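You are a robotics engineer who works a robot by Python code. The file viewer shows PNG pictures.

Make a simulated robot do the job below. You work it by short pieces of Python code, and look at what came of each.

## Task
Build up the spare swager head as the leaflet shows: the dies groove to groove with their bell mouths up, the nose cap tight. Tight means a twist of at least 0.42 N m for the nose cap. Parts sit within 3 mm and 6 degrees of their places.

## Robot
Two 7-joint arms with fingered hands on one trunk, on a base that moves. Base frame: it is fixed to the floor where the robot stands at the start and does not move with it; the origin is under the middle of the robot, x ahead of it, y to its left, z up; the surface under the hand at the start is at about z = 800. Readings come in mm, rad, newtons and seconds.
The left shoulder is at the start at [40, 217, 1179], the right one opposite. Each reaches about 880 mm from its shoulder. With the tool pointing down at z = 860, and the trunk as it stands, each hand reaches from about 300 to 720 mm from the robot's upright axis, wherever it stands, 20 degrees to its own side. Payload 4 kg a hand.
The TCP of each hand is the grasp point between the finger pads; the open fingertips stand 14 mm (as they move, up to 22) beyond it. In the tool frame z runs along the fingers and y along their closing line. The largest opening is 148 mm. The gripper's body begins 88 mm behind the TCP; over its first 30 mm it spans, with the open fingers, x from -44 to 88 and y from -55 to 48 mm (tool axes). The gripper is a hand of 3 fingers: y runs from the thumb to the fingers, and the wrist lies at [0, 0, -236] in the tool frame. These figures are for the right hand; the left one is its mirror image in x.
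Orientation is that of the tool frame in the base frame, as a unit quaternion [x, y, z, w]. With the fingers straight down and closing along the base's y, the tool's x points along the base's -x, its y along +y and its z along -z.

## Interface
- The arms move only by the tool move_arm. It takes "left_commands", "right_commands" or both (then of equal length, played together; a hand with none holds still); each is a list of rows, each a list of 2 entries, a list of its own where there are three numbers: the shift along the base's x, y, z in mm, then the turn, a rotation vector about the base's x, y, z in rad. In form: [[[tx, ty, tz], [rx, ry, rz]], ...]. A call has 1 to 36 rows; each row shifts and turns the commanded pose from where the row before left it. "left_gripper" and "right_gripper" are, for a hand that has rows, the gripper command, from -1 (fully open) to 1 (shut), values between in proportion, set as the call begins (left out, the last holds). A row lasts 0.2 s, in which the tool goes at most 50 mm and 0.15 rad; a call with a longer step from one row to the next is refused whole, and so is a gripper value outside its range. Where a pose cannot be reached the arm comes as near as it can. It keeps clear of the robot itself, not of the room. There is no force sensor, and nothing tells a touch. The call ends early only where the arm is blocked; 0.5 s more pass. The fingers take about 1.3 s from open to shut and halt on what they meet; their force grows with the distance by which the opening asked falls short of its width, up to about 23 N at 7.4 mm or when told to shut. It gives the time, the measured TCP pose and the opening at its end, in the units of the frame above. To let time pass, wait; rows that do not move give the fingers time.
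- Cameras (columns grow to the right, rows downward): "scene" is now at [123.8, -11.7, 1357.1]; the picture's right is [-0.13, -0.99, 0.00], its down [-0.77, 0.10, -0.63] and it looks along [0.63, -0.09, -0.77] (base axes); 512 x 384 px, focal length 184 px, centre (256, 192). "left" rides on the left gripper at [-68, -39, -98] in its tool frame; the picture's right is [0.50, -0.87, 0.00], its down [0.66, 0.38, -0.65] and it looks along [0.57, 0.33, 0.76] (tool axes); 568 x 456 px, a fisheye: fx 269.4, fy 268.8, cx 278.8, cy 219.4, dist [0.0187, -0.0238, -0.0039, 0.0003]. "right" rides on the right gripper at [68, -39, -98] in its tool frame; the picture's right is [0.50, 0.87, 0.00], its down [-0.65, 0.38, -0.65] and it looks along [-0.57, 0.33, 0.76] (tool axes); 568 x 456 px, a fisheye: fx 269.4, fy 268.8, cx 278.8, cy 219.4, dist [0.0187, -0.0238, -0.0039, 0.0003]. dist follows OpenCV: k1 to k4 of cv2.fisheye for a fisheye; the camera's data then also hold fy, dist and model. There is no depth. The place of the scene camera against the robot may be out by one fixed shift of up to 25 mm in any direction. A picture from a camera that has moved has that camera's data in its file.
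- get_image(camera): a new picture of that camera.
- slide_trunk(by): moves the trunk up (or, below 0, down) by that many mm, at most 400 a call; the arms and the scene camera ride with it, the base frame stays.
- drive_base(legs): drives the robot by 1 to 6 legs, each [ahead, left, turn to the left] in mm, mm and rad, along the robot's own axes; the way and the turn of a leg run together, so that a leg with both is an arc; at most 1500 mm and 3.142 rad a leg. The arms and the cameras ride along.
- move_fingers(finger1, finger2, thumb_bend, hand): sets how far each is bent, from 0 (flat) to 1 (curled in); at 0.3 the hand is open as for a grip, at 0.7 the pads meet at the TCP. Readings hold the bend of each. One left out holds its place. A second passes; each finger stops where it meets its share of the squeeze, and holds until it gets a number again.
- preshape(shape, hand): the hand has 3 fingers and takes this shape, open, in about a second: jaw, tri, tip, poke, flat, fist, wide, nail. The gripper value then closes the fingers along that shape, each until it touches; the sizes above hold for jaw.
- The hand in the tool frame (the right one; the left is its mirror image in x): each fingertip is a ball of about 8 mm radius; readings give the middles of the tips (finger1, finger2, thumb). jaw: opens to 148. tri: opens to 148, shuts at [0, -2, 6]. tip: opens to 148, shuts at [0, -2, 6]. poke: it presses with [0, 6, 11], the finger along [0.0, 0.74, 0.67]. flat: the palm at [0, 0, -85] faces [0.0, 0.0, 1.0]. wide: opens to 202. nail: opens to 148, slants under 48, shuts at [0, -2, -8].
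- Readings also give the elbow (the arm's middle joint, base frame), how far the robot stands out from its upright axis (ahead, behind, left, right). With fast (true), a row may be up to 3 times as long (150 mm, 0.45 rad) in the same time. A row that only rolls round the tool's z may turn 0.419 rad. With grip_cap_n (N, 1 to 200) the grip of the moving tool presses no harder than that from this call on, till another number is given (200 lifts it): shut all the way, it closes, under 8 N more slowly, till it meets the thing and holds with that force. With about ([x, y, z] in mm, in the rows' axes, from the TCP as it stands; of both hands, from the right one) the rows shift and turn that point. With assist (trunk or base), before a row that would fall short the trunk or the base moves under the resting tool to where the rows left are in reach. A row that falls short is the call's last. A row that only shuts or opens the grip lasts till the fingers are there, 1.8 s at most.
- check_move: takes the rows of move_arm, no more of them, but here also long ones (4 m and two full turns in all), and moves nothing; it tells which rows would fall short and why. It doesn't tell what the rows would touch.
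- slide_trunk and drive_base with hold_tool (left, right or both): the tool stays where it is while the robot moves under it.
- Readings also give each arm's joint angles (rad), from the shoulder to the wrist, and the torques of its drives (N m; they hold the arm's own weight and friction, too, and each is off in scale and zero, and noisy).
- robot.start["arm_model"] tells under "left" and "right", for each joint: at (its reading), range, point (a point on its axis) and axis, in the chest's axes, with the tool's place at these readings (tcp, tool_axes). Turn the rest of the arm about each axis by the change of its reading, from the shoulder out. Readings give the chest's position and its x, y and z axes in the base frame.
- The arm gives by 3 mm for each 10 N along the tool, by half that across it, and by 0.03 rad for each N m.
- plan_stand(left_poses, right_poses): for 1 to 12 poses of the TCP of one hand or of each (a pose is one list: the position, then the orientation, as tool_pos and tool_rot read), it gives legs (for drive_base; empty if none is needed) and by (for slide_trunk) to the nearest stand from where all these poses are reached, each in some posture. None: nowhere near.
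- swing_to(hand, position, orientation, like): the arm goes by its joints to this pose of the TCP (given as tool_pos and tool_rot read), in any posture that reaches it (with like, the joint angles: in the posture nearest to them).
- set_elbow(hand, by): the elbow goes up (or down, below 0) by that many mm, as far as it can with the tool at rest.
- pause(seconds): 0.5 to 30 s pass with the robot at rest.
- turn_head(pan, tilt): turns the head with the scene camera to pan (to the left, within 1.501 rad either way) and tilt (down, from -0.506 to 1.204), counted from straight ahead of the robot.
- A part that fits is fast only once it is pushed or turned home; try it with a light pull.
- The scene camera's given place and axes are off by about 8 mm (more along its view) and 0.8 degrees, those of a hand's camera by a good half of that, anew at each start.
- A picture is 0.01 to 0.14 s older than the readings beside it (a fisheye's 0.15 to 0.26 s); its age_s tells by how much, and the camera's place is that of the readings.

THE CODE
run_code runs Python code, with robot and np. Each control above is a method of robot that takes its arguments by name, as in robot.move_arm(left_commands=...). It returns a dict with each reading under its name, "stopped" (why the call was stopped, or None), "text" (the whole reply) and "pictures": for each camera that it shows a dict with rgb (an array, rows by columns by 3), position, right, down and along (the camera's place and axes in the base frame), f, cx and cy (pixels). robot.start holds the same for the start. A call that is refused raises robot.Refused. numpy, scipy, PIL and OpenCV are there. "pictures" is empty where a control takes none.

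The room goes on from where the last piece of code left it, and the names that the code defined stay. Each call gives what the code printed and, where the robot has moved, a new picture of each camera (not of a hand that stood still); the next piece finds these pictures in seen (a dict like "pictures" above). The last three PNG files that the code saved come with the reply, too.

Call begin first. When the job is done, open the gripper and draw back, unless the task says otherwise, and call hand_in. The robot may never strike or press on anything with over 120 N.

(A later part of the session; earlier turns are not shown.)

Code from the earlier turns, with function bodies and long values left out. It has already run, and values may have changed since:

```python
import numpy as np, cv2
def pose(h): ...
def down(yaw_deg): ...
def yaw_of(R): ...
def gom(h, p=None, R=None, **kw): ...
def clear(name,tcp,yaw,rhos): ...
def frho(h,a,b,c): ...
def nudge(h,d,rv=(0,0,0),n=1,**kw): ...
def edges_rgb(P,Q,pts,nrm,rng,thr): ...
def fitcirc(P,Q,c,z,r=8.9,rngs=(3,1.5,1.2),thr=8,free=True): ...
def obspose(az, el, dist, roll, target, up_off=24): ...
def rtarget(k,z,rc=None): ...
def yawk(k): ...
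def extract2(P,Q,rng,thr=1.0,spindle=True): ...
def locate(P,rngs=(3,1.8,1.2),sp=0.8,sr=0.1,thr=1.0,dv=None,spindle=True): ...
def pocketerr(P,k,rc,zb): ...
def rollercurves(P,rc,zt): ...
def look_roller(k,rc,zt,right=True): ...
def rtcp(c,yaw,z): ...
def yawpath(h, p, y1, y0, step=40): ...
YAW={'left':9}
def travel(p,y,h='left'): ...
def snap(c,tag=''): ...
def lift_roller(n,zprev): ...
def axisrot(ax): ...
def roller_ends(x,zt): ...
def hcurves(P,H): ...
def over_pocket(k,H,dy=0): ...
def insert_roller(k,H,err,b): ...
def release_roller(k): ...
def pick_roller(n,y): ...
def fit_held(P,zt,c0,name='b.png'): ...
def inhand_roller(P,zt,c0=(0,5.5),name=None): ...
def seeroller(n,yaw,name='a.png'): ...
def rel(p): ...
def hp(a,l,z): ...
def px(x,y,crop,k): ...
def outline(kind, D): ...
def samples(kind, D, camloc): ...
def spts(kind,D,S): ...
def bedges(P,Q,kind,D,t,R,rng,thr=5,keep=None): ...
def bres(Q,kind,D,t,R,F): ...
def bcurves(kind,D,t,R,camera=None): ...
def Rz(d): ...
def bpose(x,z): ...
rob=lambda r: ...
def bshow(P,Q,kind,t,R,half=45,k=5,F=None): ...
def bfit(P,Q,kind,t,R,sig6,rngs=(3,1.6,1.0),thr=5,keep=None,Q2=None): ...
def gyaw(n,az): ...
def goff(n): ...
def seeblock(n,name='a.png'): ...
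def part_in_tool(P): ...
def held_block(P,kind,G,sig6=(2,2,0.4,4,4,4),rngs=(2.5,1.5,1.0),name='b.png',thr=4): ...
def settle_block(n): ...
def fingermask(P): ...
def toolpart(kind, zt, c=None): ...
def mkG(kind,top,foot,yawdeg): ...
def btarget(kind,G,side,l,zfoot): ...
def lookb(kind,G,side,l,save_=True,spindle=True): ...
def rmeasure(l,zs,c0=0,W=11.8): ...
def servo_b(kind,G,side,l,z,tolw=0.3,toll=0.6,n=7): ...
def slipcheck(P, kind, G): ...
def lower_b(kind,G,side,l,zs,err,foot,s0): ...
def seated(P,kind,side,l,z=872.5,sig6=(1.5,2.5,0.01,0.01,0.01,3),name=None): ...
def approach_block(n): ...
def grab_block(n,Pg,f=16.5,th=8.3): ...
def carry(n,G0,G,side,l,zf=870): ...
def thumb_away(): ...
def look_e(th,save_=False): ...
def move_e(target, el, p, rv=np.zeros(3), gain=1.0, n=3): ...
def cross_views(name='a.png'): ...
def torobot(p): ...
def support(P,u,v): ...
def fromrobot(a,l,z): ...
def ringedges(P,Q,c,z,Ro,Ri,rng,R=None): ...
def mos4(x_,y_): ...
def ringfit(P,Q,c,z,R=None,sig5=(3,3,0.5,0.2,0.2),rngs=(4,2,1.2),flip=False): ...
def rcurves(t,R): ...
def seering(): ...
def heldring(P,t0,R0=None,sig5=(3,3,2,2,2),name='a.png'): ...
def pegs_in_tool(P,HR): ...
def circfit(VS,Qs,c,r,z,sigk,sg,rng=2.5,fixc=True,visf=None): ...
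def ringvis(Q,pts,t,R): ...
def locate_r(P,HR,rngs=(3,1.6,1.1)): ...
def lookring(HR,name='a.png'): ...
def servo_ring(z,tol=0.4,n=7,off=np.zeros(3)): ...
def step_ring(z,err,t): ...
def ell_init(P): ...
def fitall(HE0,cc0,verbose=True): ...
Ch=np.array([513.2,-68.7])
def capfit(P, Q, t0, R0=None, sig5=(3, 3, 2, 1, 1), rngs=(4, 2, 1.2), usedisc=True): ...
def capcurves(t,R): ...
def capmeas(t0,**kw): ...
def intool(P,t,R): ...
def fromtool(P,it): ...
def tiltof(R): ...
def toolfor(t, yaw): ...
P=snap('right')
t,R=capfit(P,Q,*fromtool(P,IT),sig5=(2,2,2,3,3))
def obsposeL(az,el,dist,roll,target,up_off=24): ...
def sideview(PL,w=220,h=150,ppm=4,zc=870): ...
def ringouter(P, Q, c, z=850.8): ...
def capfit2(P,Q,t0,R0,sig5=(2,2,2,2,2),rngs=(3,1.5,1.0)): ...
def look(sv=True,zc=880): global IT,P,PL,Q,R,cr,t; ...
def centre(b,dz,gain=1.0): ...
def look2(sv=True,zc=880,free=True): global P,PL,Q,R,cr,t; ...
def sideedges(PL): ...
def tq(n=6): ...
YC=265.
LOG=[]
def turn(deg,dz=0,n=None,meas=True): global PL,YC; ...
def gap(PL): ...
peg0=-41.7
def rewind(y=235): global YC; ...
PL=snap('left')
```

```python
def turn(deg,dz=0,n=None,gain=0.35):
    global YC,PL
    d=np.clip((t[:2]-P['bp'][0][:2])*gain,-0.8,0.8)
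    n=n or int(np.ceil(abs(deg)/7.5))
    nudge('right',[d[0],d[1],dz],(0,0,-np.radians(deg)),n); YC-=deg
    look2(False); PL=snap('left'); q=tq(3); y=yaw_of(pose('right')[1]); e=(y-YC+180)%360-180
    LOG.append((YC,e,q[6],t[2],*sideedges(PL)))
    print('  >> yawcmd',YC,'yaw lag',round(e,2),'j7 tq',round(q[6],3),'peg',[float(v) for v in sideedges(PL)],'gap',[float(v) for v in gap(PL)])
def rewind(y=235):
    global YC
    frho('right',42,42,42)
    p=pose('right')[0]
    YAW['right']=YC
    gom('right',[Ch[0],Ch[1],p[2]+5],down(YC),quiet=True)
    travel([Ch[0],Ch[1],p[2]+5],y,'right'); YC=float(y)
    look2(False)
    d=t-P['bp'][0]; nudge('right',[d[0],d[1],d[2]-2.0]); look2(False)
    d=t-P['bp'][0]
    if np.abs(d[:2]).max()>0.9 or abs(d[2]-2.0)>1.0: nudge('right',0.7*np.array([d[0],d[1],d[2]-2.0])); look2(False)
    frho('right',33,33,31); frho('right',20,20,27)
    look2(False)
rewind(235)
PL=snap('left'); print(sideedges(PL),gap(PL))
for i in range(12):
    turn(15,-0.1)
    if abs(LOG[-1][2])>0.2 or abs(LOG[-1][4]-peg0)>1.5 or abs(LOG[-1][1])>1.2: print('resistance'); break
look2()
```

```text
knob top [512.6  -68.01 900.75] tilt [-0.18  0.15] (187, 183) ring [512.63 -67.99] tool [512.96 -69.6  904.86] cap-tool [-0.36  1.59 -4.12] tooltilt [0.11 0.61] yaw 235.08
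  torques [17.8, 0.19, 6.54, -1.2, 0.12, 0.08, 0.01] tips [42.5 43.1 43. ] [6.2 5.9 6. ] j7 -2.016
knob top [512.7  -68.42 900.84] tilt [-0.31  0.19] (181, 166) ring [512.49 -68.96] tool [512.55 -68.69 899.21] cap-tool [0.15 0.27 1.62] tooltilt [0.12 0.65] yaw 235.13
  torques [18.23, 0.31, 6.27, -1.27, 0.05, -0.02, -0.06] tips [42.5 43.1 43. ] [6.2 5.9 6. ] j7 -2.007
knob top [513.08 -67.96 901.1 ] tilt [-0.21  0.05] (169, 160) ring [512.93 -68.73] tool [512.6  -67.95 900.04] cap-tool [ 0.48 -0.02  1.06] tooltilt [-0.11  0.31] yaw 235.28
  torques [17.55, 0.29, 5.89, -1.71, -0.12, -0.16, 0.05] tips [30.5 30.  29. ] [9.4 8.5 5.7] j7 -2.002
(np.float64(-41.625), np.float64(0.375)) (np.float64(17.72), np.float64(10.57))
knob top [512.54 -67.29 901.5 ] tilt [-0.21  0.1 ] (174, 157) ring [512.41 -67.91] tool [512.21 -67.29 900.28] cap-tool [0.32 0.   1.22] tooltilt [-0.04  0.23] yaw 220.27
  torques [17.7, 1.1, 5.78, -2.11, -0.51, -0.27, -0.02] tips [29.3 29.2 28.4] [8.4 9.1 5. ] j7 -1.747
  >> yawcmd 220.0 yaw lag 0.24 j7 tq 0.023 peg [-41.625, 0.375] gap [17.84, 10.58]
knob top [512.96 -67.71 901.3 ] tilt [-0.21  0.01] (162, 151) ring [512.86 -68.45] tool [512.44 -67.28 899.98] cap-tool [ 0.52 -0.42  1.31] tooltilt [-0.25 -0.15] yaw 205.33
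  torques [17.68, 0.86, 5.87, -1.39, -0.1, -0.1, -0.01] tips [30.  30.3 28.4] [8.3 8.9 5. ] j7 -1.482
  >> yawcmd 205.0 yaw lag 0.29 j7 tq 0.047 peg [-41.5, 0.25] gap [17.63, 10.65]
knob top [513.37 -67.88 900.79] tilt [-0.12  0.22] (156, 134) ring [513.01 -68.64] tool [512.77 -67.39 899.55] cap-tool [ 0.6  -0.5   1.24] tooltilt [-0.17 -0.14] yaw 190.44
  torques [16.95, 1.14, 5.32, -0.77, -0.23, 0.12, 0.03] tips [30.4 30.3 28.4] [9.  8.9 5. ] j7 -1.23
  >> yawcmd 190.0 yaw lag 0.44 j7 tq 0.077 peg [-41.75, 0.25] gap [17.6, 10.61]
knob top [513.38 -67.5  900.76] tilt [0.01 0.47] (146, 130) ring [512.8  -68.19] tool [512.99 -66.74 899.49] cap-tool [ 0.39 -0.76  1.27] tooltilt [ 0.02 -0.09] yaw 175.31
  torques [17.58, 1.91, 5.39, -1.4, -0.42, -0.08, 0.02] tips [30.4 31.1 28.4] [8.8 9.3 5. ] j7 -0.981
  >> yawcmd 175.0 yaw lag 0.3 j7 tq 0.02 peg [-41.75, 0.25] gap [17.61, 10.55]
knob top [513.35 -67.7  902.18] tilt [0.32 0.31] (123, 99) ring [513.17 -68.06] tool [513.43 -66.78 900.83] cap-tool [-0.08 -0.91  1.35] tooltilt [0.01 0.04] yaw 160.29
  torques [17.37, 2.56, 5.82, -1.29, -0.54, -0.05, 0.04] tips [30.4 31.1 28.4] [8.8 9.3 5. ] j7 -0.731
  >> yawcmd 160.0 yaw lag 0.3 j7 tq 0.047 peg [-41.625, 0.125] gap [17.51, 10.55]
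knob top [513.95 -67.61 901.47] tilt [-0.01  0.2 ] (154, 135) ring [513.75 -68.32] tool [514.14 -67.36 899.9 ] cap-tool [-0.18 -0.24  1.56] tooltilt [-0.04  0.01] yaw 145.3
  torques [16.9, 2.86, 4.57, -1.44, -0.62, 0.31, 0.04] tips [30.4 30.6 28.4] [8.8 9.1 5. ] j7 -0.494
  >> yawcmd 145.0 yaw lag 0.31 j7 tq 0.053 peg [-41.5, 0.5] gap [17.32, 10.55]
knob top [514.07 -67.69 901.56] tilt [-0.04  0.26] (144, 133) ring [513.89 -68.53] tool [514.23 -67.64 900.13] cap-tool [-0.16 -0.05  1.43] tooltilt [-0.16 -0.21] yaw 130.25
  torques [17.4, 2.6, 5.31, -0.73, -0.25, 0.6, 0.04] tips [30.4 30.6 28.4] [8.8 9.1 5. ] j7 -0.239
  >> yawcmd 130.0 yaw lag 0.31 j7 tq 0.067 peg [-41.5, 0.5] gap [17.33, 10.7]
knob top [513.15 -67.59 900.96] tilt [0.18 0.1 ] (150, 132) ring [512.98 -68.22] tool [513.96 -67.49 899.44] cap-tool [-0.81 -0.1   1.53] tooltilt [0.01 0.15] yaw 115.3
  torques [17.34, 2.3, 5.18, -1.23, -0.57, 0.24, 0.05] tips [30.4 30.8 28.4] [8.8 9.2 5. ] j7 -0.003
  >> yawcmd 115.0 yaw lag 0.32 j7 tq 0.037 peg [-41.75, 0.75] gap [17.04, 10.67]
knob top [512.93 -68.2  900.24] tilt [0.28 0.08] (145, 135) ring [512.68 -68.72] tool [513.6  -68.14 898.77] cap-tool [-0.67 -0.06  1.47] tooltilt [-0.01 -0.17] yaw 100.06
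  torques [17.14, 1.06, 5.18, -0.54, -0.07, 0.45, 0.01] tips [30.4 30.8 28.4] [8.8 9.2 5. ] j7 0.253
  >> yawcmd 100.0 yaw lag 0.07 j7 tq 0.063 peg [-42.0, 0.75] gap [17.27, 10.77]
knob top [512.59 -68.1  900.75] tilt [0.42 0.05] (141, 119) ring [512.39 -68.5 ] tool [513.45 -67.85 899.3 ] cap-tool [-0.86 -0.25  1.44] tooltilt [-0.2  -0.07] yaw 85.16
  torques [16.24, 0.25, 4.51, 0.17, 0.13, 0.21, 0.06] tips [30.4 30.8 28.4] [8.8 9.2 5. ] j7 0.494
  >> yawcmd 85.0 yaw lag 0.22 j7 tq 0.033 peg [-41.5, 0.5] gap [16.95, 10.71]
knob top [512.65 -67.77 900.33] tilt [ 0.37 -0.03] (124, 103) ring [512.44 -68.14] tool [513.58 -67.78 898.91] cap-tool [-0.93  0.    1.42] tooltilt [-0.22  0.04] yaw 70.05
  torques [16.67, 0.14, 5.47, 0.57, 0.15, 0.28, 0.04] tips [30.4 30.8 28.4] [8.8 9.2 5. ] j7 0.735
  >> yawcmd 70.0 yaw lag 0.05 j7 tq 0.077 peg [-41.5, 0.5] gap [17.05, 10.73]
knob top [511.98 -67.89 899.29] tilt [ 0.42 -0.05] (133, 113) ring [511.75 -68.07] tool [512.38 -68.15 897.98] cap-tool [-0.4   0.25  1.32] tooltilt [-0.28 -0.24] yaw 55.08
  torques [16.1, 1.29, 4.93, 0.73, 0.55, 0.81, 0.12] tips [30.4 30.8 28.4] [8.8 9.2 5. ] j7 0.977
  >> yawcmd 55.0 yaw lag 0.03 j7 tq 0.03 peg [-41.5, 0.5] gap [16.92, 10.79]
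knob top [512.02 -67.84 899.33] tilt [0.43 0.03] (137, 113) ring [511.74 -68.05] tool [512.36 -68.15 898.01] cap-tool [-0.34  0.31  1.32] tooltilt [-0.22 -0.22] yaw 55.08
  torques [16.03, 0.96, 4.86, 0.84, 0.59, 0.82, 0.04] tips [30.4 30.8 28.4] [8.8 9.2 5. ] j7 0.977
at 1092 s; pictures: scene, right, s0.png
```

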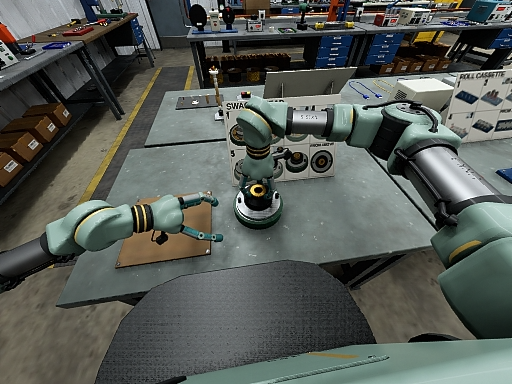

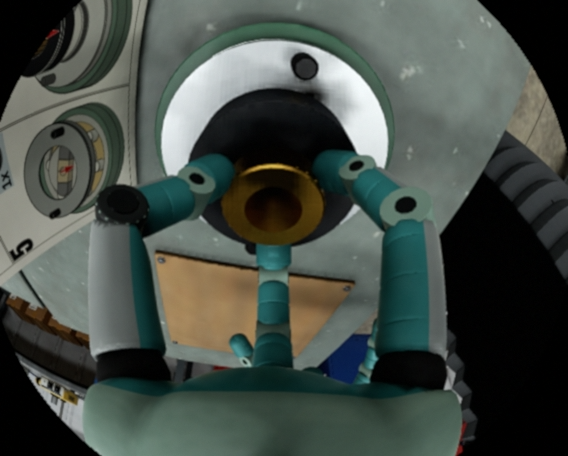

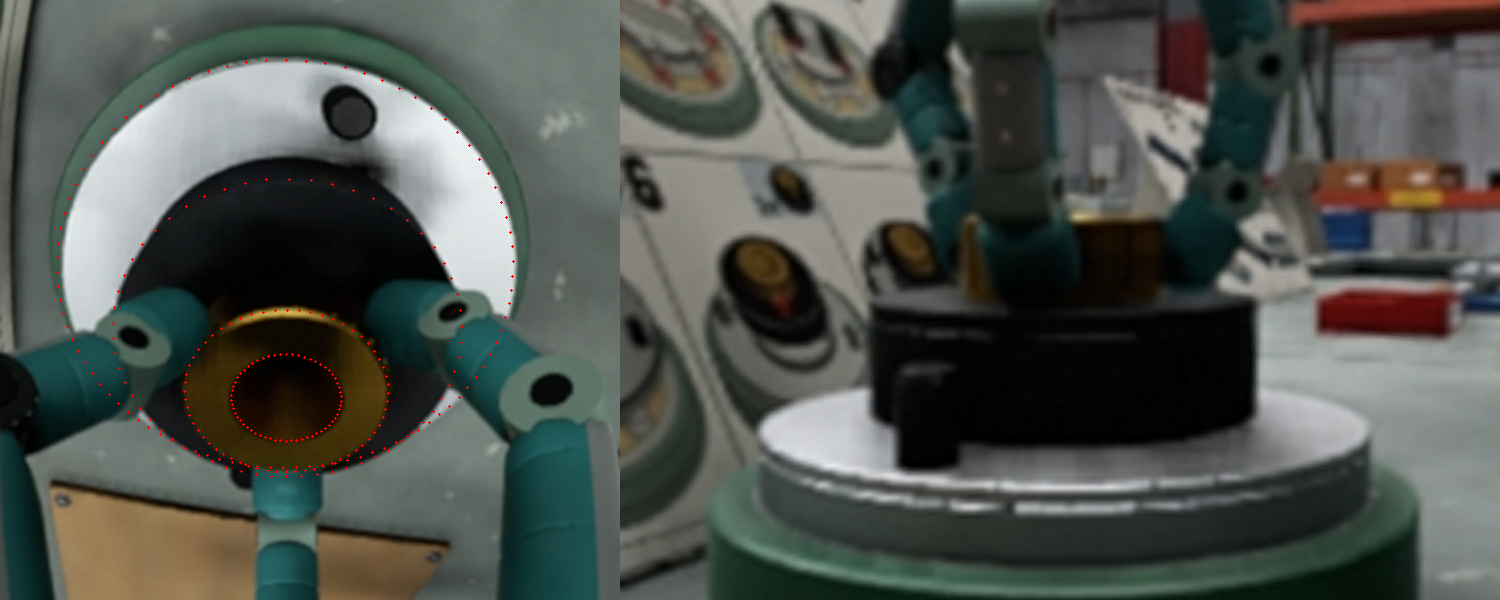

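```python
for i in range(6):
    turn(15,-0.1)
    if abs(LOG[-1][2])>0.2 or abs(LOG[-1][4]-peg0)>1.5 or abs(LOG[-1][1])>1.2: print('resistance'); break
look2()
```

```text
knob top [513.27 -67.9  899.92] tilt [0.35 0.02] (158, 135) ring [513.05 -68.2 ] tool [513.55 -68.44 898.48] cap-tool [-0.27  0.54  1.45] tooltilt [ 0.03 -0.01] yaw 39.96
  torques [14.89, -0.59, 4.94, 1.37, 0.66, 0.61, 0.04] tips [30.4 30.8 28.4] [8.8 9.2 5. ] j7 1.211
  >> yawcmd 40.0 yaw lag -0.01 j7 tq 0.03 peg [-41.625, 0.625] gap [16.65, 10.72]
knob top [513.07 -68.04 900.55] tilt [ 0.14 -0.03] (158, 133) ring [512.84 -68.64] tool [513.36 -68.86 899.09] cap-tool [-0.3   0.82  1.47] tooltilt [-0.12 -0.01] yaw 25.13
  torques [15.16, 0.32, 4.45, 1.36, 0.26, 0.25, 0.02] tips [30.4 30.8 28.4] [8.8 9.2 5. ] j7 1.443
  >> yawcmd 25.0 yaw lag 0.18 j7 tq 0.05 peg [-41.5, 0.5] gap [16.2, 10.68]
knob top [512.87 -68.83 898.73] tilt [ 0.13 -0.13] (170, 149) ring [512.84 -69.16] tool [512.27 -68.35 897.28] cap-tool [ 0.6  -0.48  1.45] tooltilt [0.03 0.07] yaw 10.04
  torques [15.83, 1.32, 5.33, 0.61, 0.21, 0.26, -0.02] tips [30.1 29.9 30.2] [9.3 8.8 6.7] j7 1.669
  >> yawcmd 10.0 yaw lag -0.02 j7 tq -0.003 peg [-41.75, 0.75] gap [16.5, 10.72]
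knob top [512.65 -67.58 900.01] tilt [-0.09 -0.27] (166, 148) ring [512.68 -68.14] tool [512.05 -67.68 898.34] cap-tool [0.61 0.1  1.67] tooltilt [ 0.21 -0.04] yaw 355.21
  torques [15.04, 1.1, 4.8, 0.81, 0.29, 0.6, -0.02] tips [28.9 30.6 30.6] [8.9 9.5 5.1] j7 1.897
  >> yawcmd -5.0 yaw lag 0.19 j7 tq 0.047 peg [-41.5, 0.75] gap [16.37, 10.78]
knob top [512.66 -67.67 899.56] tilt [0.06 0.04] (164, 148) ring [512.46 -68.18] tool [512.17 -67.8  898.15] cap-tool [0.49 0.13 1.41] tooltilt [-0.08  0.21] yaw 340.17
  torques [15.94, 1.5, 4.72, 0.5, -0.08, 0.39, 0.06] tips [30.  30.6 30.6] [8.4 9.5 5.1] j7 2.121
  >> yawcmd -20.0 yaw lag 0.19 j7 tq 0.047 peg [-41.625, 0.875] gap [16.27, 10.74]
knob top [512.37 -68.15 899.32] tilt [-0.11 -0.3 ] (171, 164) ring [512.44 -68.78] tool [512.24 -68.05 898.05] cap-tool [ 0.13 -0.1   1.27] tooltilt [-0.23  0.18] yaw 325.11
  torques [15.71, 0.88, 5.4, 0.89, -0.03, -0.08, 0.03] tips [30.  30.6 29.1] [8.4 9.5 7.3] j7 2.37
  >> yawcmd -35.0 yaw lag 0.09 j7 tq 0.043 peg [-41.625, 0.875] gap [16.02, 10.67]
knob top [512.1  -67.32 899.73] tilt [-0.1  -0.29] (170, 160) ring [512.14 -67.98] tool [511.76 -67.77 898.23] cap-tool [0.34 0.45 1.49] tooltilt [0.05 0.1 ] yaw 325.09
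  torques [15.84, 0.64, 4.89, 1.13, -0.06, -0.01, -0.01] tips [30.  30.6 29.1] [8.4 9.5 7.3] j7 2.37
at 1114 s; pictures: scene, right, s0.png
```

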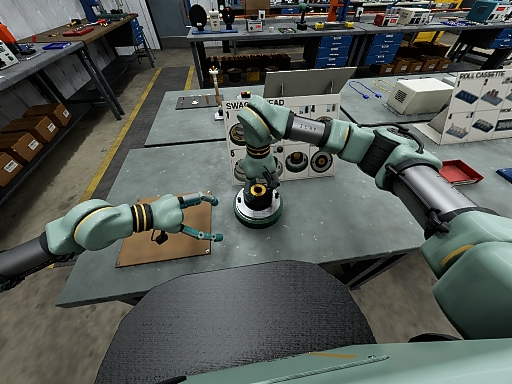

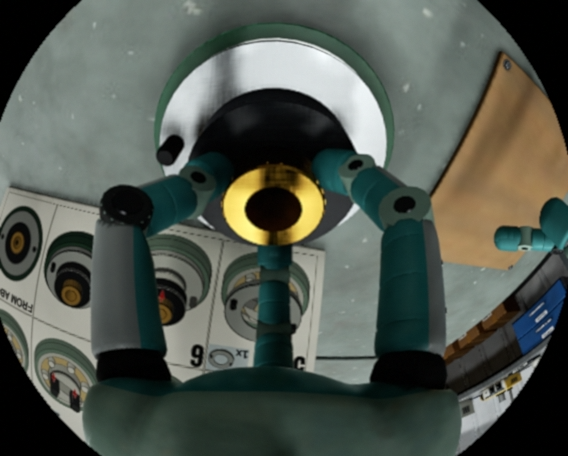

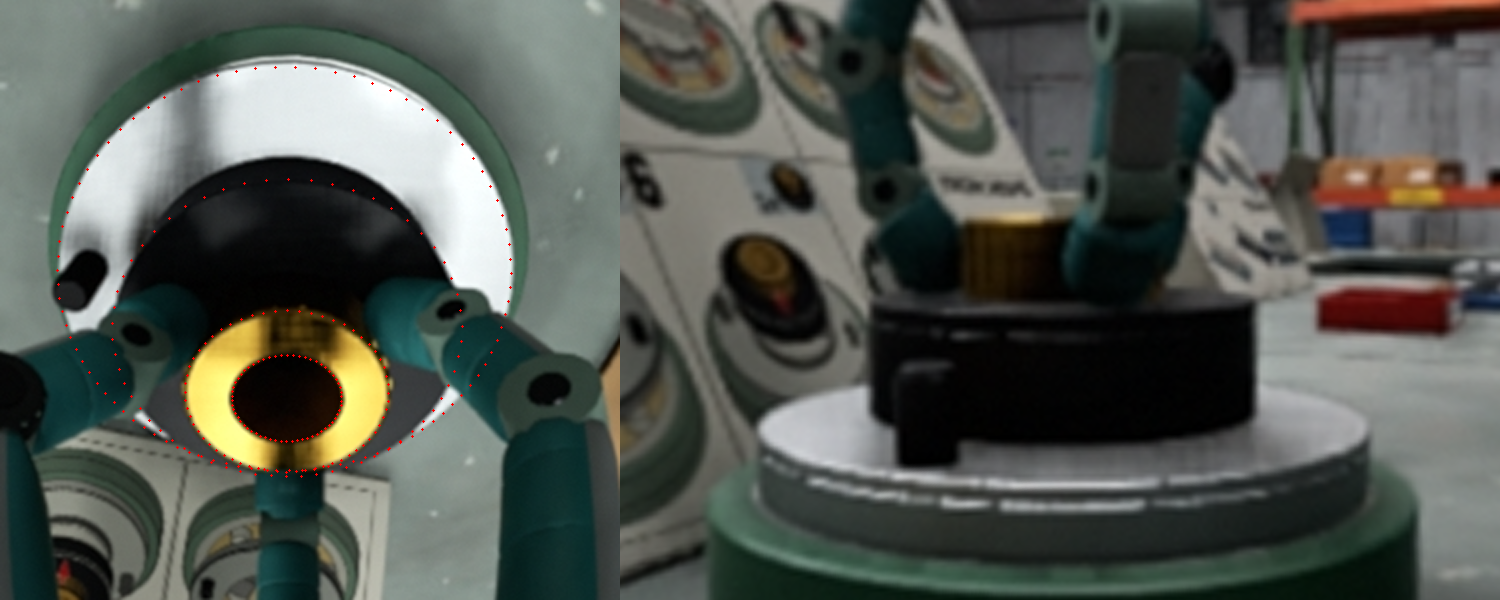

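```python
rewind(235)
PL=snap('left'); print(sideedges(PL),gap(PL))
for i in range(12):
    turn(15,-0.1)
    if abs(LOG[-1][2])>0.2 or abs(LOG[-1][4]-peg0)>1.5 or abs(LOG[-1][1])>1.2: print('resistance'); break
look2()
```

```text
knob top [512.45 -68.38 899.08] tilt [-0.13  0.  ] (187, 182) ring [512.66 -68.24] tool [510.62 -69.05 902.05] cap-tool [ 1.83  0.66 -2.97] tooltilt [0.11 0.39] yaw 235.12
  torques [18.17, -0.03, 6.27, -0.56, 0.01, -0.05, 0.03] tips [41.9 42.6 42.7] [6.5 7.1 6. ] j7 -1.993
knob top [512.65 -68.74 899.9 ] tilt [-0.14  0.08] (180, 170) ring [512.52 -69.28] tool [511.74 -67.82 897.73] cap-tool [ 0.91 -0.92  2.17] tooltilt [0.14 0.41] yaw 235.11
  torques [18.02, 0.45, 6.41, -0.53, 0.13, 0.0, -0.07] tips [41.9 42.6 42.7] [6.5 7.1 6. ] j7 -1.988
knob top [512.39 -67.88 899.06] tilt [-0.16  0.03] (181, 180) ring [512.81 -68.03] tool [512.99 -67.82 898.07] cap-tool [-0.6  -0.06  0.99] tooltilt [0.08 0.35] yaw 235.1
  torques [18.86, -0.28, 6.8, -1.2, 0.06, -0.01, -0.05] tips [41.9 42.6 42.7] [6.5 7.1 6. ] j7 -1.995
knob top [513.23 -67.78 899.58] tilt [-0.19  0.04] (173, 169) ring [513.12 -68.42] tool [513.93 -67.84 899.34] cap-tool [-0.69  0.07  0.24] tooltilt [-0.11  0.19] yaw 235.18
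  torques [17.24, 0.19, 5.82, -0.67, 0.13, -0.08, 0.01] tips [29.1 30.5 30.5] [8.3 8.4 5.4] j7 -1.991
(np.float64(-41.875), np.float64(0.625)) (np.float64(15.06), np.float64(10.77))
knob top [513.53 -67.93 899.84] tilt [-0.34 -0.04] (173, 155) ring [513.56 -68.77] tool [513.96 -68.21 899.36] cap-tool [-0.44  0.28  0.48] tooltilt [ 0.05 -0.01] yaw 220.26
  torques [17.06, -0.82, 4.84, -0.67, 0.12, 0.01, 0.07] tips [29.1 30.5 30.8] [8.3 8.4 3.1] j7 -1.737
  >> yawcmd 220.0 yaw lag 0.24 j7 tq 0.013 peg [-41.75, 0.5] gap [16.2, 10.68]
knob top [513.7  -67.1  899.43] tilt [-0.18  0.07] (161, 149) ring [513.56 -67.8 ] tool [514.02 -67.5  898.9 ] cap-tool [-0.32  0.39  0.52] tooltilt [-0.04 -0.06] yaw 205.17
  torques [16.85, -0.24, 5.83, -1.07, 0.11, -0.09, -0.01] tips [29.1 30.5 30.8] [8.3 8.4 3.1] j7 -1.484
  >> yawcmd 205.0 yaw lag 0.29 j7 tq 0.043 peg [-41.875, 0.625] gap [16.05, 10.62]
knob top [512.86 -67.83 899.76] tilt [-0.2   0.24] (159, 138) ring [512.61 -68.55] tool [512.65 -67.93 899.29] cap-tool [0.21 0.09 0.47] tooltilt [-0.27 -0.15] yaw 190.26
  torques [16.05, -0.49, 5.64, -0.12, 0.47, 0.09, 0.01] tips [29.9 30.5 30.2] [8.8 8.4 3.7] j7 -1.223
  >> yawcmd 190.0 yaw lag 0.21 j7 tq 0.027 peg [-41.875, 0.625] gap [16.0, 10.71]
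knob top [513.4  -67.55 899.82] tilt [0.01 0.48] (143, 127) ring [512.99 -68.13] tool [512.99 -66.8  899.49] cap-tool [ 0.41 -0.75  0.33] tooltilt [-0.02  0.05] yaw 175.2
  torques [17.48, 0.76, 5.18, -0.7, -0.02, 0.21, 0.05] tips [31.1 30.1 28.6] [8.6 8.8 7.9] j7 -0.974
  >> yawcmd 175.0 yaw lag 0.3 j7 tq -0.027 peg [-41.75, 0.5] gap [15.81, 10.61]
knob top [512.75 -67.21 899.59] tilt [ 0.43 -0.08] (138, 116) ring [512.61 -67.55] tool [512.8  -65.91 899.07] cap-tool [-0.05 -1.3   0.52] tooltilt [-0.2  -0.07] yaw 160.07
  torques [16.73, 0.41, 6.07, 0.13, 0.13, 0.04, 0.05] tips [31.1 30.1 28.6] [8.6 8.8 7.9] j7 -0.717
  >> yawcmd 160.0 yaw lag 0.19 j7 tq 0.02 peg [-41.875, 0.625] gap [15.9, 10.51]
knob top [512.73 -68.5  899.81] tilt [-0.05  0.34] (154, 132) ring [512.3  -69.24] tool [512.7  -67.75 899.31] cap-tool [ 0.03 -0.76  0.5 ] tooltilt [-0.22  0.1 ] yaw 145.35
  torques [16.1, 1.51, 5.6, -0.55, 0.25, 0.29, 0.05] tips [31.1 30.1 28.6] [8.6 8.8 7.9] j7 -0.473
  >> yawcmd 145.0 yaw lag 0.34 j7 tq -0.01 peg [-41.75, 0.5] gap [15.72, 10.46]
knob top [512.83 -68.37 900.39] tilt [-0.06  0.21] (144, 134) ring [512.73 -69.23] tool [513.04 -67.91 899.87] cap-tool [-0.2  -0.46  0.51] tooltilt [0.01 0.11] yaw 130.12
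  torques [16.89, 1.21, 5.33, -0.29, 0.1, 0.42, 0.07] tips [31.1 30.1 28.6] [8.6 8.8 7.9] j7 -0.225
  >> yawcmd 130.0 yaw lag 0.1 j7 tq 0.06 peg [-41.75, 0.5] gap [15.45, 10.25]
knob top [513.22 -67.39 899.77] tilt [0.17 0.08] (153, 132) ring [513.1 -68. ] tool [513.59 -66.94 899.26] cap-tool [-0.37 -0.45  0.52] tooltilt [-0.02 -0.24] yaw 115.08
  torques [16.63, 1.34, 5.34, -0.15, 0.0, 0.34, 0.01] tips [31.1 30.1 28.6] [8.6 8.8 7.9] j7 0.028
  >> yawcmd 115.0 yaw lag 0.0 j7 tq 0.043 peg [-41.5, 0.5] gap [15.44, 10.29]
knob top [513.09 -67.72 899.01] tilt [0.09 0.03] (145, 137) ring [512.9  -68.46] tool [513.46 -67.62 898.47] cap-tool [-0.37 -0.1   0.54] tooltilt [-0.22  0.07] yaw 100.42
  torques [16.34, 2.01, 4.79, -0.23, 0.08, 0.61, 0.03] tips [30.1 30.6 28.6] [8.1 9.4 7.9] j7 0.264
  >> yawcmd 100.0 yaw lag 0.46 j7 tq 0.033 peg [-41.5, 0.5] gap [15.24, 9.81]
knob top [513.63 -68.38 898.37] tilt [ 0.36 -0.13] (137, 124) ring [513.5  -68.69] tool [514.08 -68.19 897.65] cap-tool [-0.45 -0.19  0.72] tooltilt [-0.1  -0.11] yaw 85.24
  torques [15.01, 0.94, 4.31, 0.94, 0.44, 0.65, 0.07] tips [30.1 30.6 28.6] [8.1 9.4 7.9] j7 0.513
  >> yawcmd 85.0 yaw lag 0.22 j7 tq 0.043 peg [-41.375, 0.375] gap [15.36, 9.76]
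knob top [513.33 -68.35 898.89] tilt [ 0.21 -0.15] (123, 110) ring [513.22 -68.87] tool [513.96 -68.59 898.32] cap-tool [-0.63  0.24  0.56] tooltilt [0.02 0.12] yaw 70.22
  torques [16.42, 0.66, 5.14, 0.19, 0.14, 0.52, -0.02] tips [30.1 30.6 28.6] [8.1 9.4 7.9] j7 0.752
  >> yawcmd 70.0 yaw lag 0.3 j7 tq 0.023 peg [-41.5, 0.5] gap [15.36, 9.66]
knob top [513.8 -68.3 898. ] tilt [0.48 0.17] (135, 110) ring [513.34 -68.47] tool [513.94 -68.41 897.36] cap-tool [-0.14  0.11  0.64] tooltilt [-0.   -0.17] yaw 55.12
  torques [15.15, 0.53, 4.88, 0.14, 0.46, 0.58, 0.02] tips [30.1 30.6 28.6] [8.1 9.4 7.9] j7 1.0
  >> yawcmd 55.0 yaw lag 0.18 j7 tq 0.07 peg [-41.875, 0.625] gap [15.35, 9.65]
knob top [513.76 -68.29 897.97] tilt [0.47 0.18] (135, 109) ring [513.28 -68.46] tool [513.89 -68.41 897.31] cap-tool [-0.13  0.12  0.66] tooltilt [-0.   -0.17] yaw 55.12
  torques [15.71, 0.43, 4.74, 0.71, 0.39, 0.56, 0.07] tips [30.1 30.6 28.6] [8.1 9.4 7.9] j7 1.0
at 1175 s; pictures: scene, right, s0.png
```

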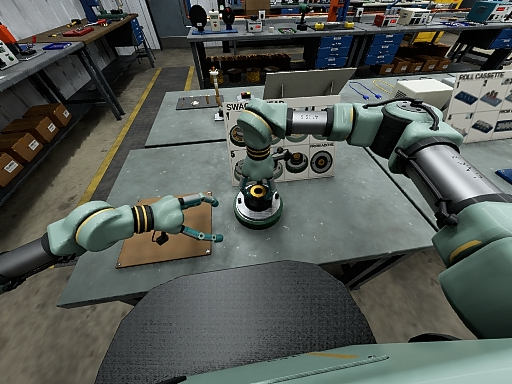

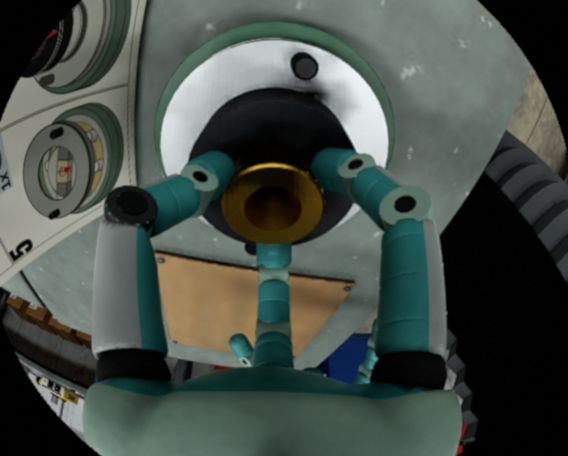

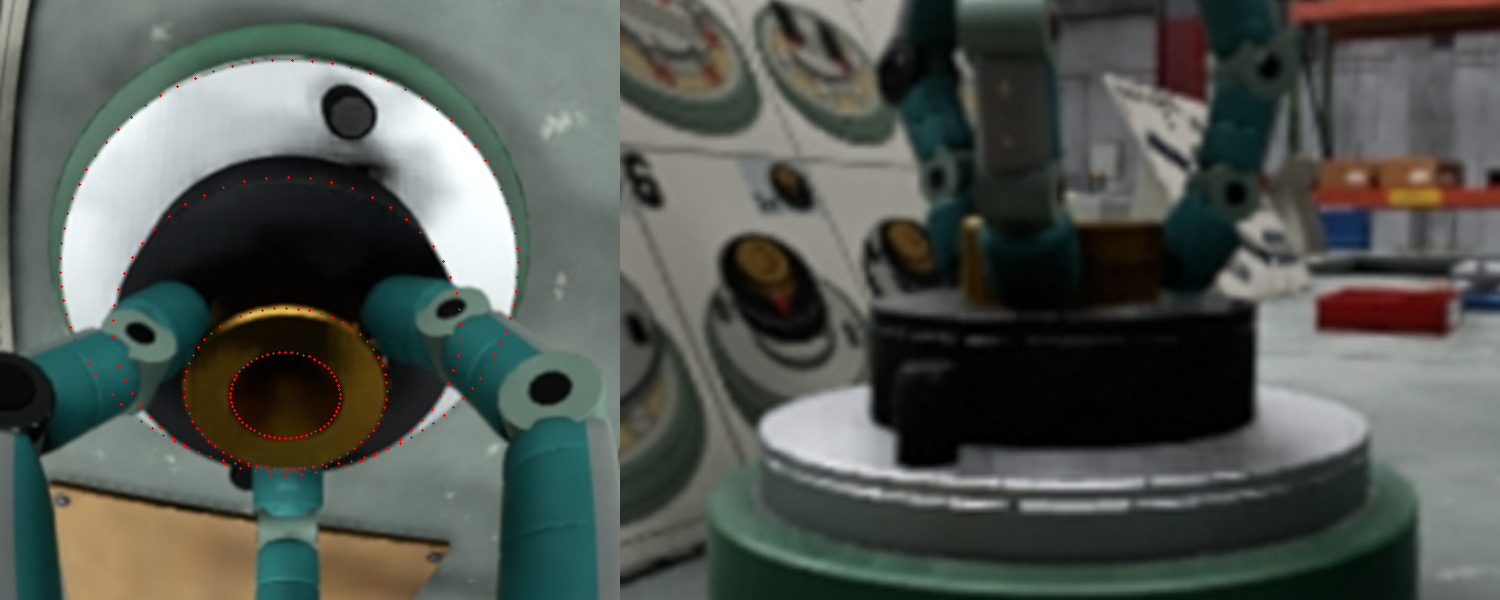

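```python
for i in range(9):
    turn(10,-0.05)
    if abs(LOG[-1][2])>0.2 or abs(LOG[-1][4]-peg0)>1.5 or abs(LOG[-1][1])>1.2: print('resistance'); break
look2()
```

```text
knob top [513.84 -68.18 898.23] tilt [0.3 0.1] (152, 130) ring [513.45 -68.54] tool [514.   -68.33 897.65] cap-tool [-0.16  0.15  0.58] tooltilt [-0.28  0.05] yaw 45.17
  torques [15.88, 0.0, 5.66, 0.33, 0.54, 0.43, 0.06] tips [30.1 30.6 28.6] [8.1 9.4 7.9] j7 1.157
  >> yawcmd 45.0 yaw lag 0.18 j7 tq 0.027 peg [-41.75, 0.5] gap [15.16, 9.64]
knob top [513.1  -68.02 898.43] tilt [ 0.2  -0.04] (158, 136) ring [512.91 -68.5 ] tool [513.3  -68.44 897.73] cap-tool [-0.21  0.42  0.7 ] tooltilt [-0.04 -0.04] yaw 35.24
  torques [15.49, 0.41, 5.1, 0.84, 0.47, 0.39, 0.04] tips [30.1 30.6 28.6] [8.1 9.4 7.9] j7 1.312
  >> yawcmd 35.0 yaw lag 0.28 j7 tq -0.013 peg [-41.875, 0.625] gap [15.24, 9.57]
knob top [513.3  -68.47 898.23] tilt [ 0.17 -0.16] (160, 131) ring [513.26 -68.94] tool [513.47 -68.96 897.45] cap-tool [-0.16  0.49  0.78] tooltilt [ 0.   -0.13] yaw 25.12
  torques [15.22, -0.05, 5.12, 0.81, 0.48, 0.33, 0.04] tips [30.1 30.6 28.6] [8.1 9.4 7.9] j7 1.471
  >> yawcmd 25.0 yaw lag 0.07 j7 tq 0.013 peg [-41.75, 0.5] gap [15.09, 9.58]
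knob top [512.95 -67.91 898.02] tilt [ 0.15 -0.03] (168, 148) ring [512.76 -68.37] tool [512.76 -68.72 897.19] cap-tool [0.19 0.82 0.83] tooltilt [ 0.01 -0.17] yaw 14.97
  torques [14.91, 0.06, 4.57, 0.62, 0.53, 0.5, 0.01] tips [30.1 30.6 28.6] [8.1 9.4 7.9] j7 1.632
  >> yawcmd 15.0 yaw lag -0.05 j7 tq 0.023 peg [-41.75, 0.5] gap [14.99, 9.55]
knob top [512.79 -68.49 897.99] tilt [ 0.07 -0.09] (171, 153) ring [512.69 -69.04] tool [512.45 -69.33 897.09] cap-tool [0.34 0.84 0.89] tooltilt [-0.13 -0.34] yaw 5.43
  torques [14.87, -0.06, 5.34, 1.24, 0.55, 0.41, 0.0] tips [30.1 30.6 28.6] [8.1 9.4 7.9] j7 1.782
  >> yawcmd 5.0 yaw lag 0.39 j7 tq 0.003 peg [-41.75, 0.5] gap [14.71, 9.55]
knob top [512.99 -69.38 898.24] tilt [ 0.02 -0.17] (165, 147) ring [512.97 -69.9 ] tool [512.32 -68.17 897.03] cap-tool [ 0.67 -1.21  1.22] tooltilt [ 0.17 -0.04] yaw 354.95
  torques [15.29, 0.87, 4.16, 0.66, 0.25, 0.44, -0.04] tips [29.7 30.2 30. ] [8.6 8.7 3.9] j7 1.941
  >> yawcmd -5.0 yaw lag -0.16 j7 tq 0.043 peg [-42.0, 0.75] gap [14.38, 9.28]
knob top [512.22 -68.28 898.17] tilt [ 0.05 -0.16] (151, 141) ring [512.13 -68.78] tool [511.48 -68.93 897.45] cap-tool [0.75 0.65 0.72] tooltilt [-0.1  -0.17] yaw 345.33
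  torques [15.99, 0.66, 4.79, 0.81, 0.15, 0.15, 0.02] tips [29.9 31.1 28.5] [8.5 8.7 5.2] j7 2.073
  >> yawcmd -15.0 yaw lag 0.3 j7 tq 0.077 peg [-41.875, 0.625] gap [14.91, 9.36]
knob top [512.45 -68.54 898.04] tilt [-0.11  0.08] (174, 163) ring [512.19 -69.25] tool [511.54 -69.14 897.27] cap-tool [0.91 0.6  0.76] tooltilt [-0.24 -0.13] yaw 335.39
  torques [14.89, 0.84, 5.05, 0.86, 0.08, 0.05, 0.0] tips [29.9 31.1 28.5] [8.5 8.7 5.2] j7 2.225
  >> yawcmd -25.0 yaw lag 0.4 j7 tq 0.04 peg [-41.875, 0.625] gap [14.4, 8.77]
knob top [512.7  -68.66 898.05] tilt [-0.2  -0.21] (172, 157) ring [512.58 -69.39] tool [512.21 -69.14 897.36] cap-tool [0.49 0.49 0.69] tooltilt [-0.19  0.15] yaw 325.0
  torques [15.57, 0.45, 4.89, 0.78, 0.14, 0.07, 0.09] tips [29.9 30.2 28.5] [8.5 9.4 5.2] j7 2.377
  >> yawcmd -35.0 yaw lag -0.02 j7 tq 0.033 peg [-41.75, 0.75] gap [14.79, 8.69]
knob top [512.69 -68.7  898.02] tilt [-0.21 -0.23] (173, 159) ring [512.59 -69.43] tool [512.21 -69.15 897.31] cap-tool [0.48 0.44 0.7 ] tooltilt [-0.19  0.15] yaw 324.99
  torques [15.46, 0.72, 4.67, 0.6, 0.13, 0.02, 0.08] tips [29.9 30.2 28.5] [8.5 9.4 5.2] j7 2.377
at 1208 s; pictures: scene, right, s0.png
```

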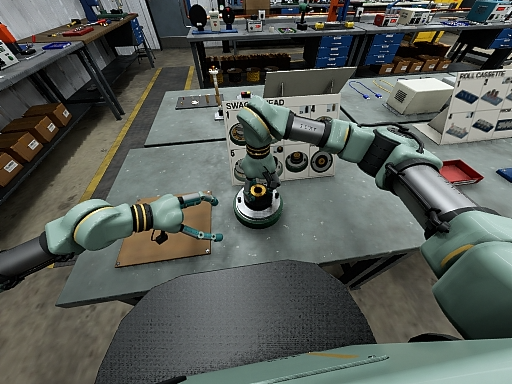

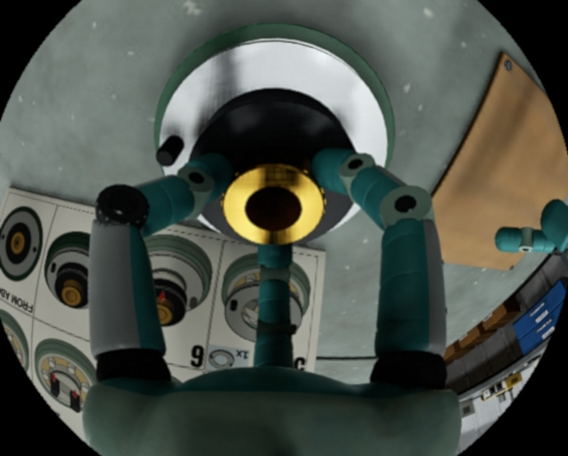

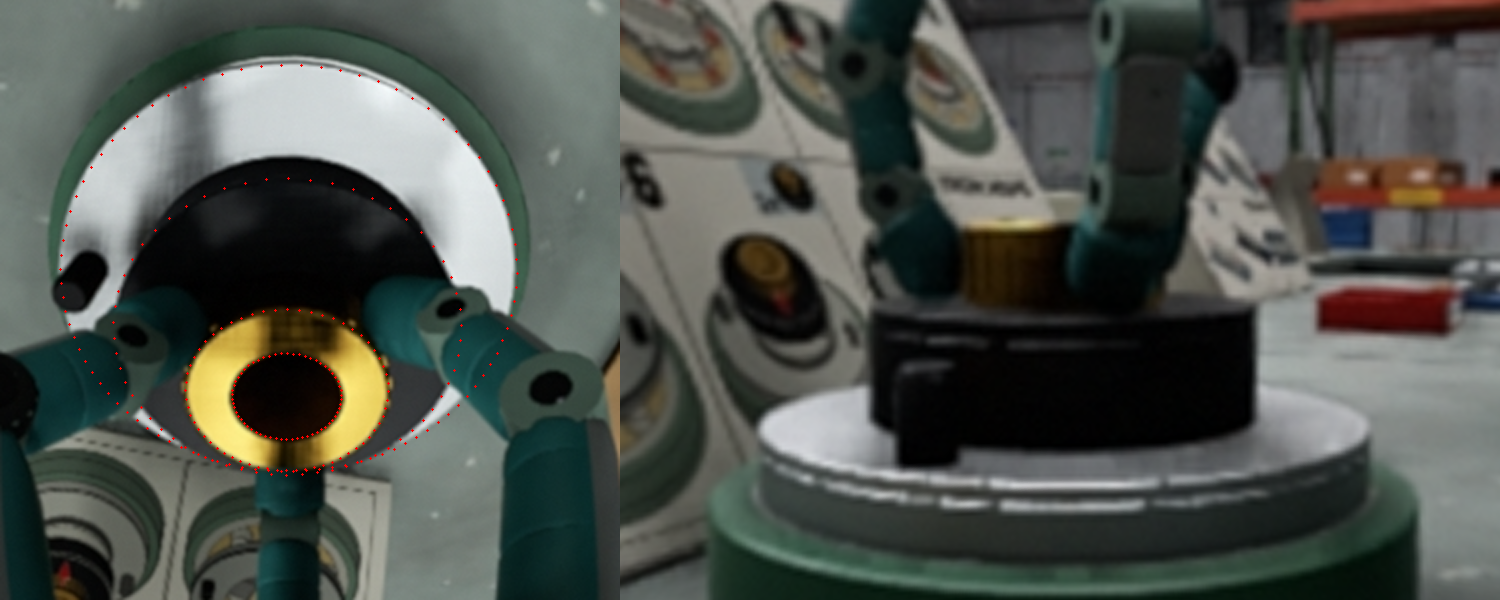

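```python
rewind(235)
PL=snap('left'); print(sideedges(PL),gap(PL))
for i in range(14):
    turn(10,-0.06)
    if abs(LOG[-1][2])>0.2 or abs(LOG[-1][4]-peg0)>1.5 or abs(LOG[-1][1])>1.2: print('resistance'); break
look2()
```

```text
knob top [513.81 -68.1  898.07] tilt [-0.11  0.07] (186, 181) ring [513.72 -68.48] tool [512.87 -68.59 900.56] cap-tool [ 0.94  0.5  -2.49] tooltilt [0.04 0.55] yaw 234.95
  torques [18.46, 0.28, 6.56, -0.83, 0.11, -0.02, 0.03] tips [44.7 43.7 42.8] [5.8 5.6 6.5] j7 -1.993
knob top [512.88 -67.82 898.61] tilt [-0.22  0.06] (181, 177) ring [512.74 -68.46] tool [511.04 -68.02 897.24] cap-tool [1.85 0.2  1.37] tooltilt [0.01 0.61] yaw 234.91
  torques [18.46, 0.84, 6.24, -0.75, 0.08, -0.05, -0.03] tips [44.7 43.7 42.8] [5.8 5.6 6.5] j7 -1.986
knob top [512.7  -67.77 898.  ] tilt [-0.24  0.11] (182, 174) ring [512.61 -67.97] tool [513.02 -67.96 896.42] cap-tool [-0.32  0.19  1.58] tooltilt [-0.04  0.63] yaw 234.91
  torques [18.26, -0.5, 6.17, -0.98, 0.03, -0.08, 0.0] tips [44.7 43.7 42.8] [5.8 5.6 6.5] j7 -1.993
knob top [513.   -68.01 898.42] tilt [-0.08 -0.01] (178, 175) ring [513.01 -68.52] tool [513.42 -68.05 897.29] cap-tool [-0.41  0.04  1.14] tooltilt [ 0.17 -0.  ] yaw 235.06
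  torques [18.52, 0.72, 6.42, -1.38, 0.03, -0.09, 0.07] tips [30.1 29.7 29.9] [7.7 7.9 4.3] j7 -1.986
(np.float64(-41.875), np.float64(0.875)) (np.float64(14.63), np.float64(9.31))
knob top [513.47 -68.23 897.51] tilt [-0.21  0.08] (174, 162) ring [513.22 -69.11] tool [513.31 -68.66 896.36] cap-tool [0.17 0.44 1.15] tooltilt [-0.23  0.05] yaw 225.22
  torques [18.05, 0.26, 6.25, -1.61, 0.07, 0.03, 0.02] tips [30.2 29.  29.9] [8.1 7.1 4.3] j7 -1.813
  >> yawcmd 225.0 yaw lag 0.18 j7 tq 0.067 peg [-42.375, 0.875] gap [14.51, 9.14]
knob top [512.88 -68.33 897.47] tilt [-0.14  0.24] (164, 152) ring [512.43 -69.23] tool [512.45 -68.52 896.49] cap-tool [0.42 0.18 0.98] tooltilt [0.01 0.33] yaw 215.01
  torques [18.26, 0.4, 6.48, -2.18, -0.39, -0.38, 0.18] tips [30.7 30.1 29.9] [8.3 8.  4.3] j7 -1.658
  >> yawcmd 215.0 yaw lag 0.02 j7 tq 0.13 peg [-43.375, 0.375] gap [14.46, 8.62]
resistance
knob top [512.79 -68.3  897.48] tilt [-0.17  0.16] (172, 155) ring [512.43 -69.23] tool [512.45 -68.51 896.49] cap-tool [0.34 0.21 0.99] tooltilt [0.01 0.33] yaw 215.0
  torques [18.48, -0.24, 6.65, -1.75, -0.42, -0.46, 0.16] tips [30.7 30.1 29.9] [8.3 8.  4.3] j7 -1.658
at 1234 s; pictures: scene, right, s0.png
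```

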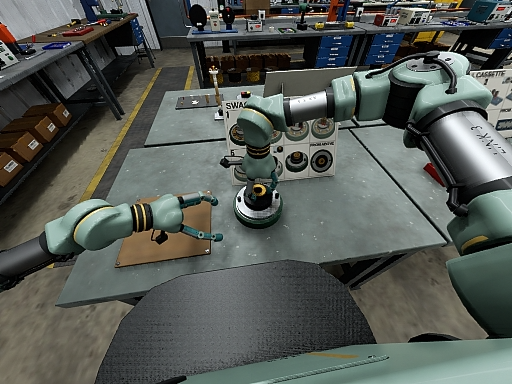

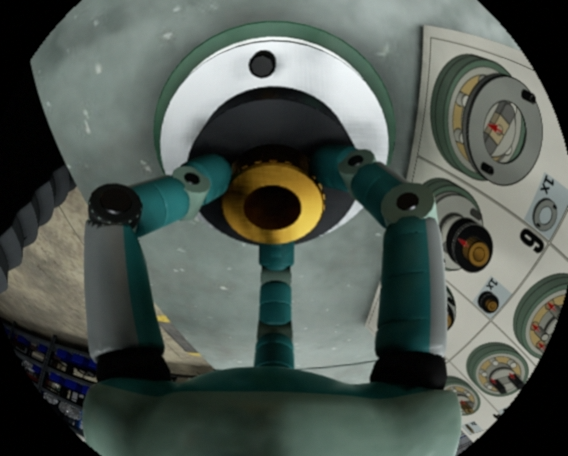

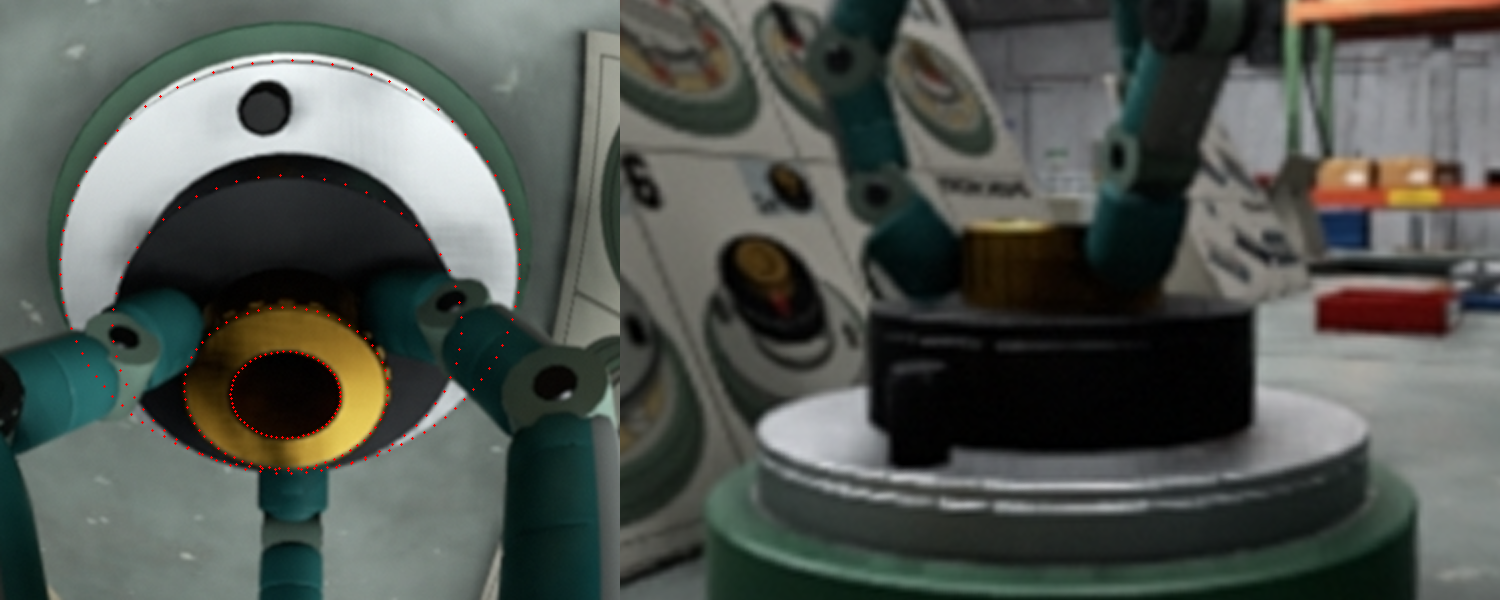

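```python
PLa=PL
for i in range(4):
    turn(4,0,n=2,gain=0.2)
    if abs(LOG[-1][2])>0.6 or abs(LOG[-1][4]-peg0)>8: print('stop'); break
look2()
```

```text
knob top [513.02 -67.97 898.07] tilt [-0.09  0.2 ] (163, 149) ring [512.69 -68.66] tool [513.1  -67.79 896.97] cap-tool [-0.08 -0.18  1.1 ] tooltilt [0.22 0.3 ] yaw 211.01
  torques [18.09, 0.54, 6.44, -1.99, -0.27, -0.48, 0.17] tips [29.8 30.1 29.9] [7.5 8.  4.3] j7 -1.59
  >> yawcmd 211.0 yaw lag -0.04 j7 tq 0.15 peg [-43.75, 1.0] gap [14.23, 8.58]
knob top [513.03 -67.49 898.84] tilt [-0.15  0.15] (159, 149) ring [512.79 -68.23] tool [513.8  -67.03 897.74] cap-tool [-0.77 -0.46  1.1 ] tooltilt [-0.1   0.36] yaw 207.09
  torques [17.12, 0.72, 5.25, -1.29, -0.2, -0.08, 0.09] tips [29.  30.4 30.1] [7.9 8.6 3. ] j7 -1.522
  >> yawcmd 207.0 yaw lag 0.07 j7 tq 0.133 peg [-43.125, 0.625] gap [14.48, 8.69]
knob top [512.64 -67.71 898.19] tilt [-0.09  0.12] (158, 150) ring [512.45 -68.32] tool [513.44 -67.19 897.08] cap-tool [-0.8  -0.52  1.11] tooltilt [0.08 0.06] yaw 203.41
  torques [17.46, 1.23, 5.84, -1.11, -0.02, 0.23, 0.15] tips [30.  31.4 30.1] [8.3 6.9 3. ] j7 -1.456
  >> yawcmd 203.0 yaw lag 0.43 j7 tq 0.227 peg [-43.125, 0.625] gap [14.53, 8.93]
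knob top [512.76 -67.53 898.34] tilt [-0.15  0.12] (174, 156) ring [512.55 -68.26] tool [513.65 -67.08 897.12] cap-tool [-0.89 -0.46  1.22] tooltilt [ 0.13 -0.15] yaw 199.52
  torques [17.32, 1.19, 5.3, -0.93, -0.04, 0.24, 0.26] tips [29.9 31.4 30.1] [7.8 6.9 3. ] j7 -1.384
  >> yawcmd 199.0 yaw lag 0.56 j7 tq 0.2 peg [-43.25, 0.75] gap [14.59, 8.8]
knob top [512.77 -67.53 898.36] tilt [-0.13  0.12] (173, 155) ring [512.56 -68.26] tool [513.65 -67.08 897.12] cap-tool [-0.88 -0.45  1.24] tooltilt [ 0.13 -0.15] yaw 199.52
  torques [17.47, 1.45, 5.1, -1.07, -0.03, 0.24, 0.17] tips [29.9 31.4 30.1] [7.8 6.9 3. ] j7 -1.384
at 1249 s; pictures: scene, right, s0.png
```

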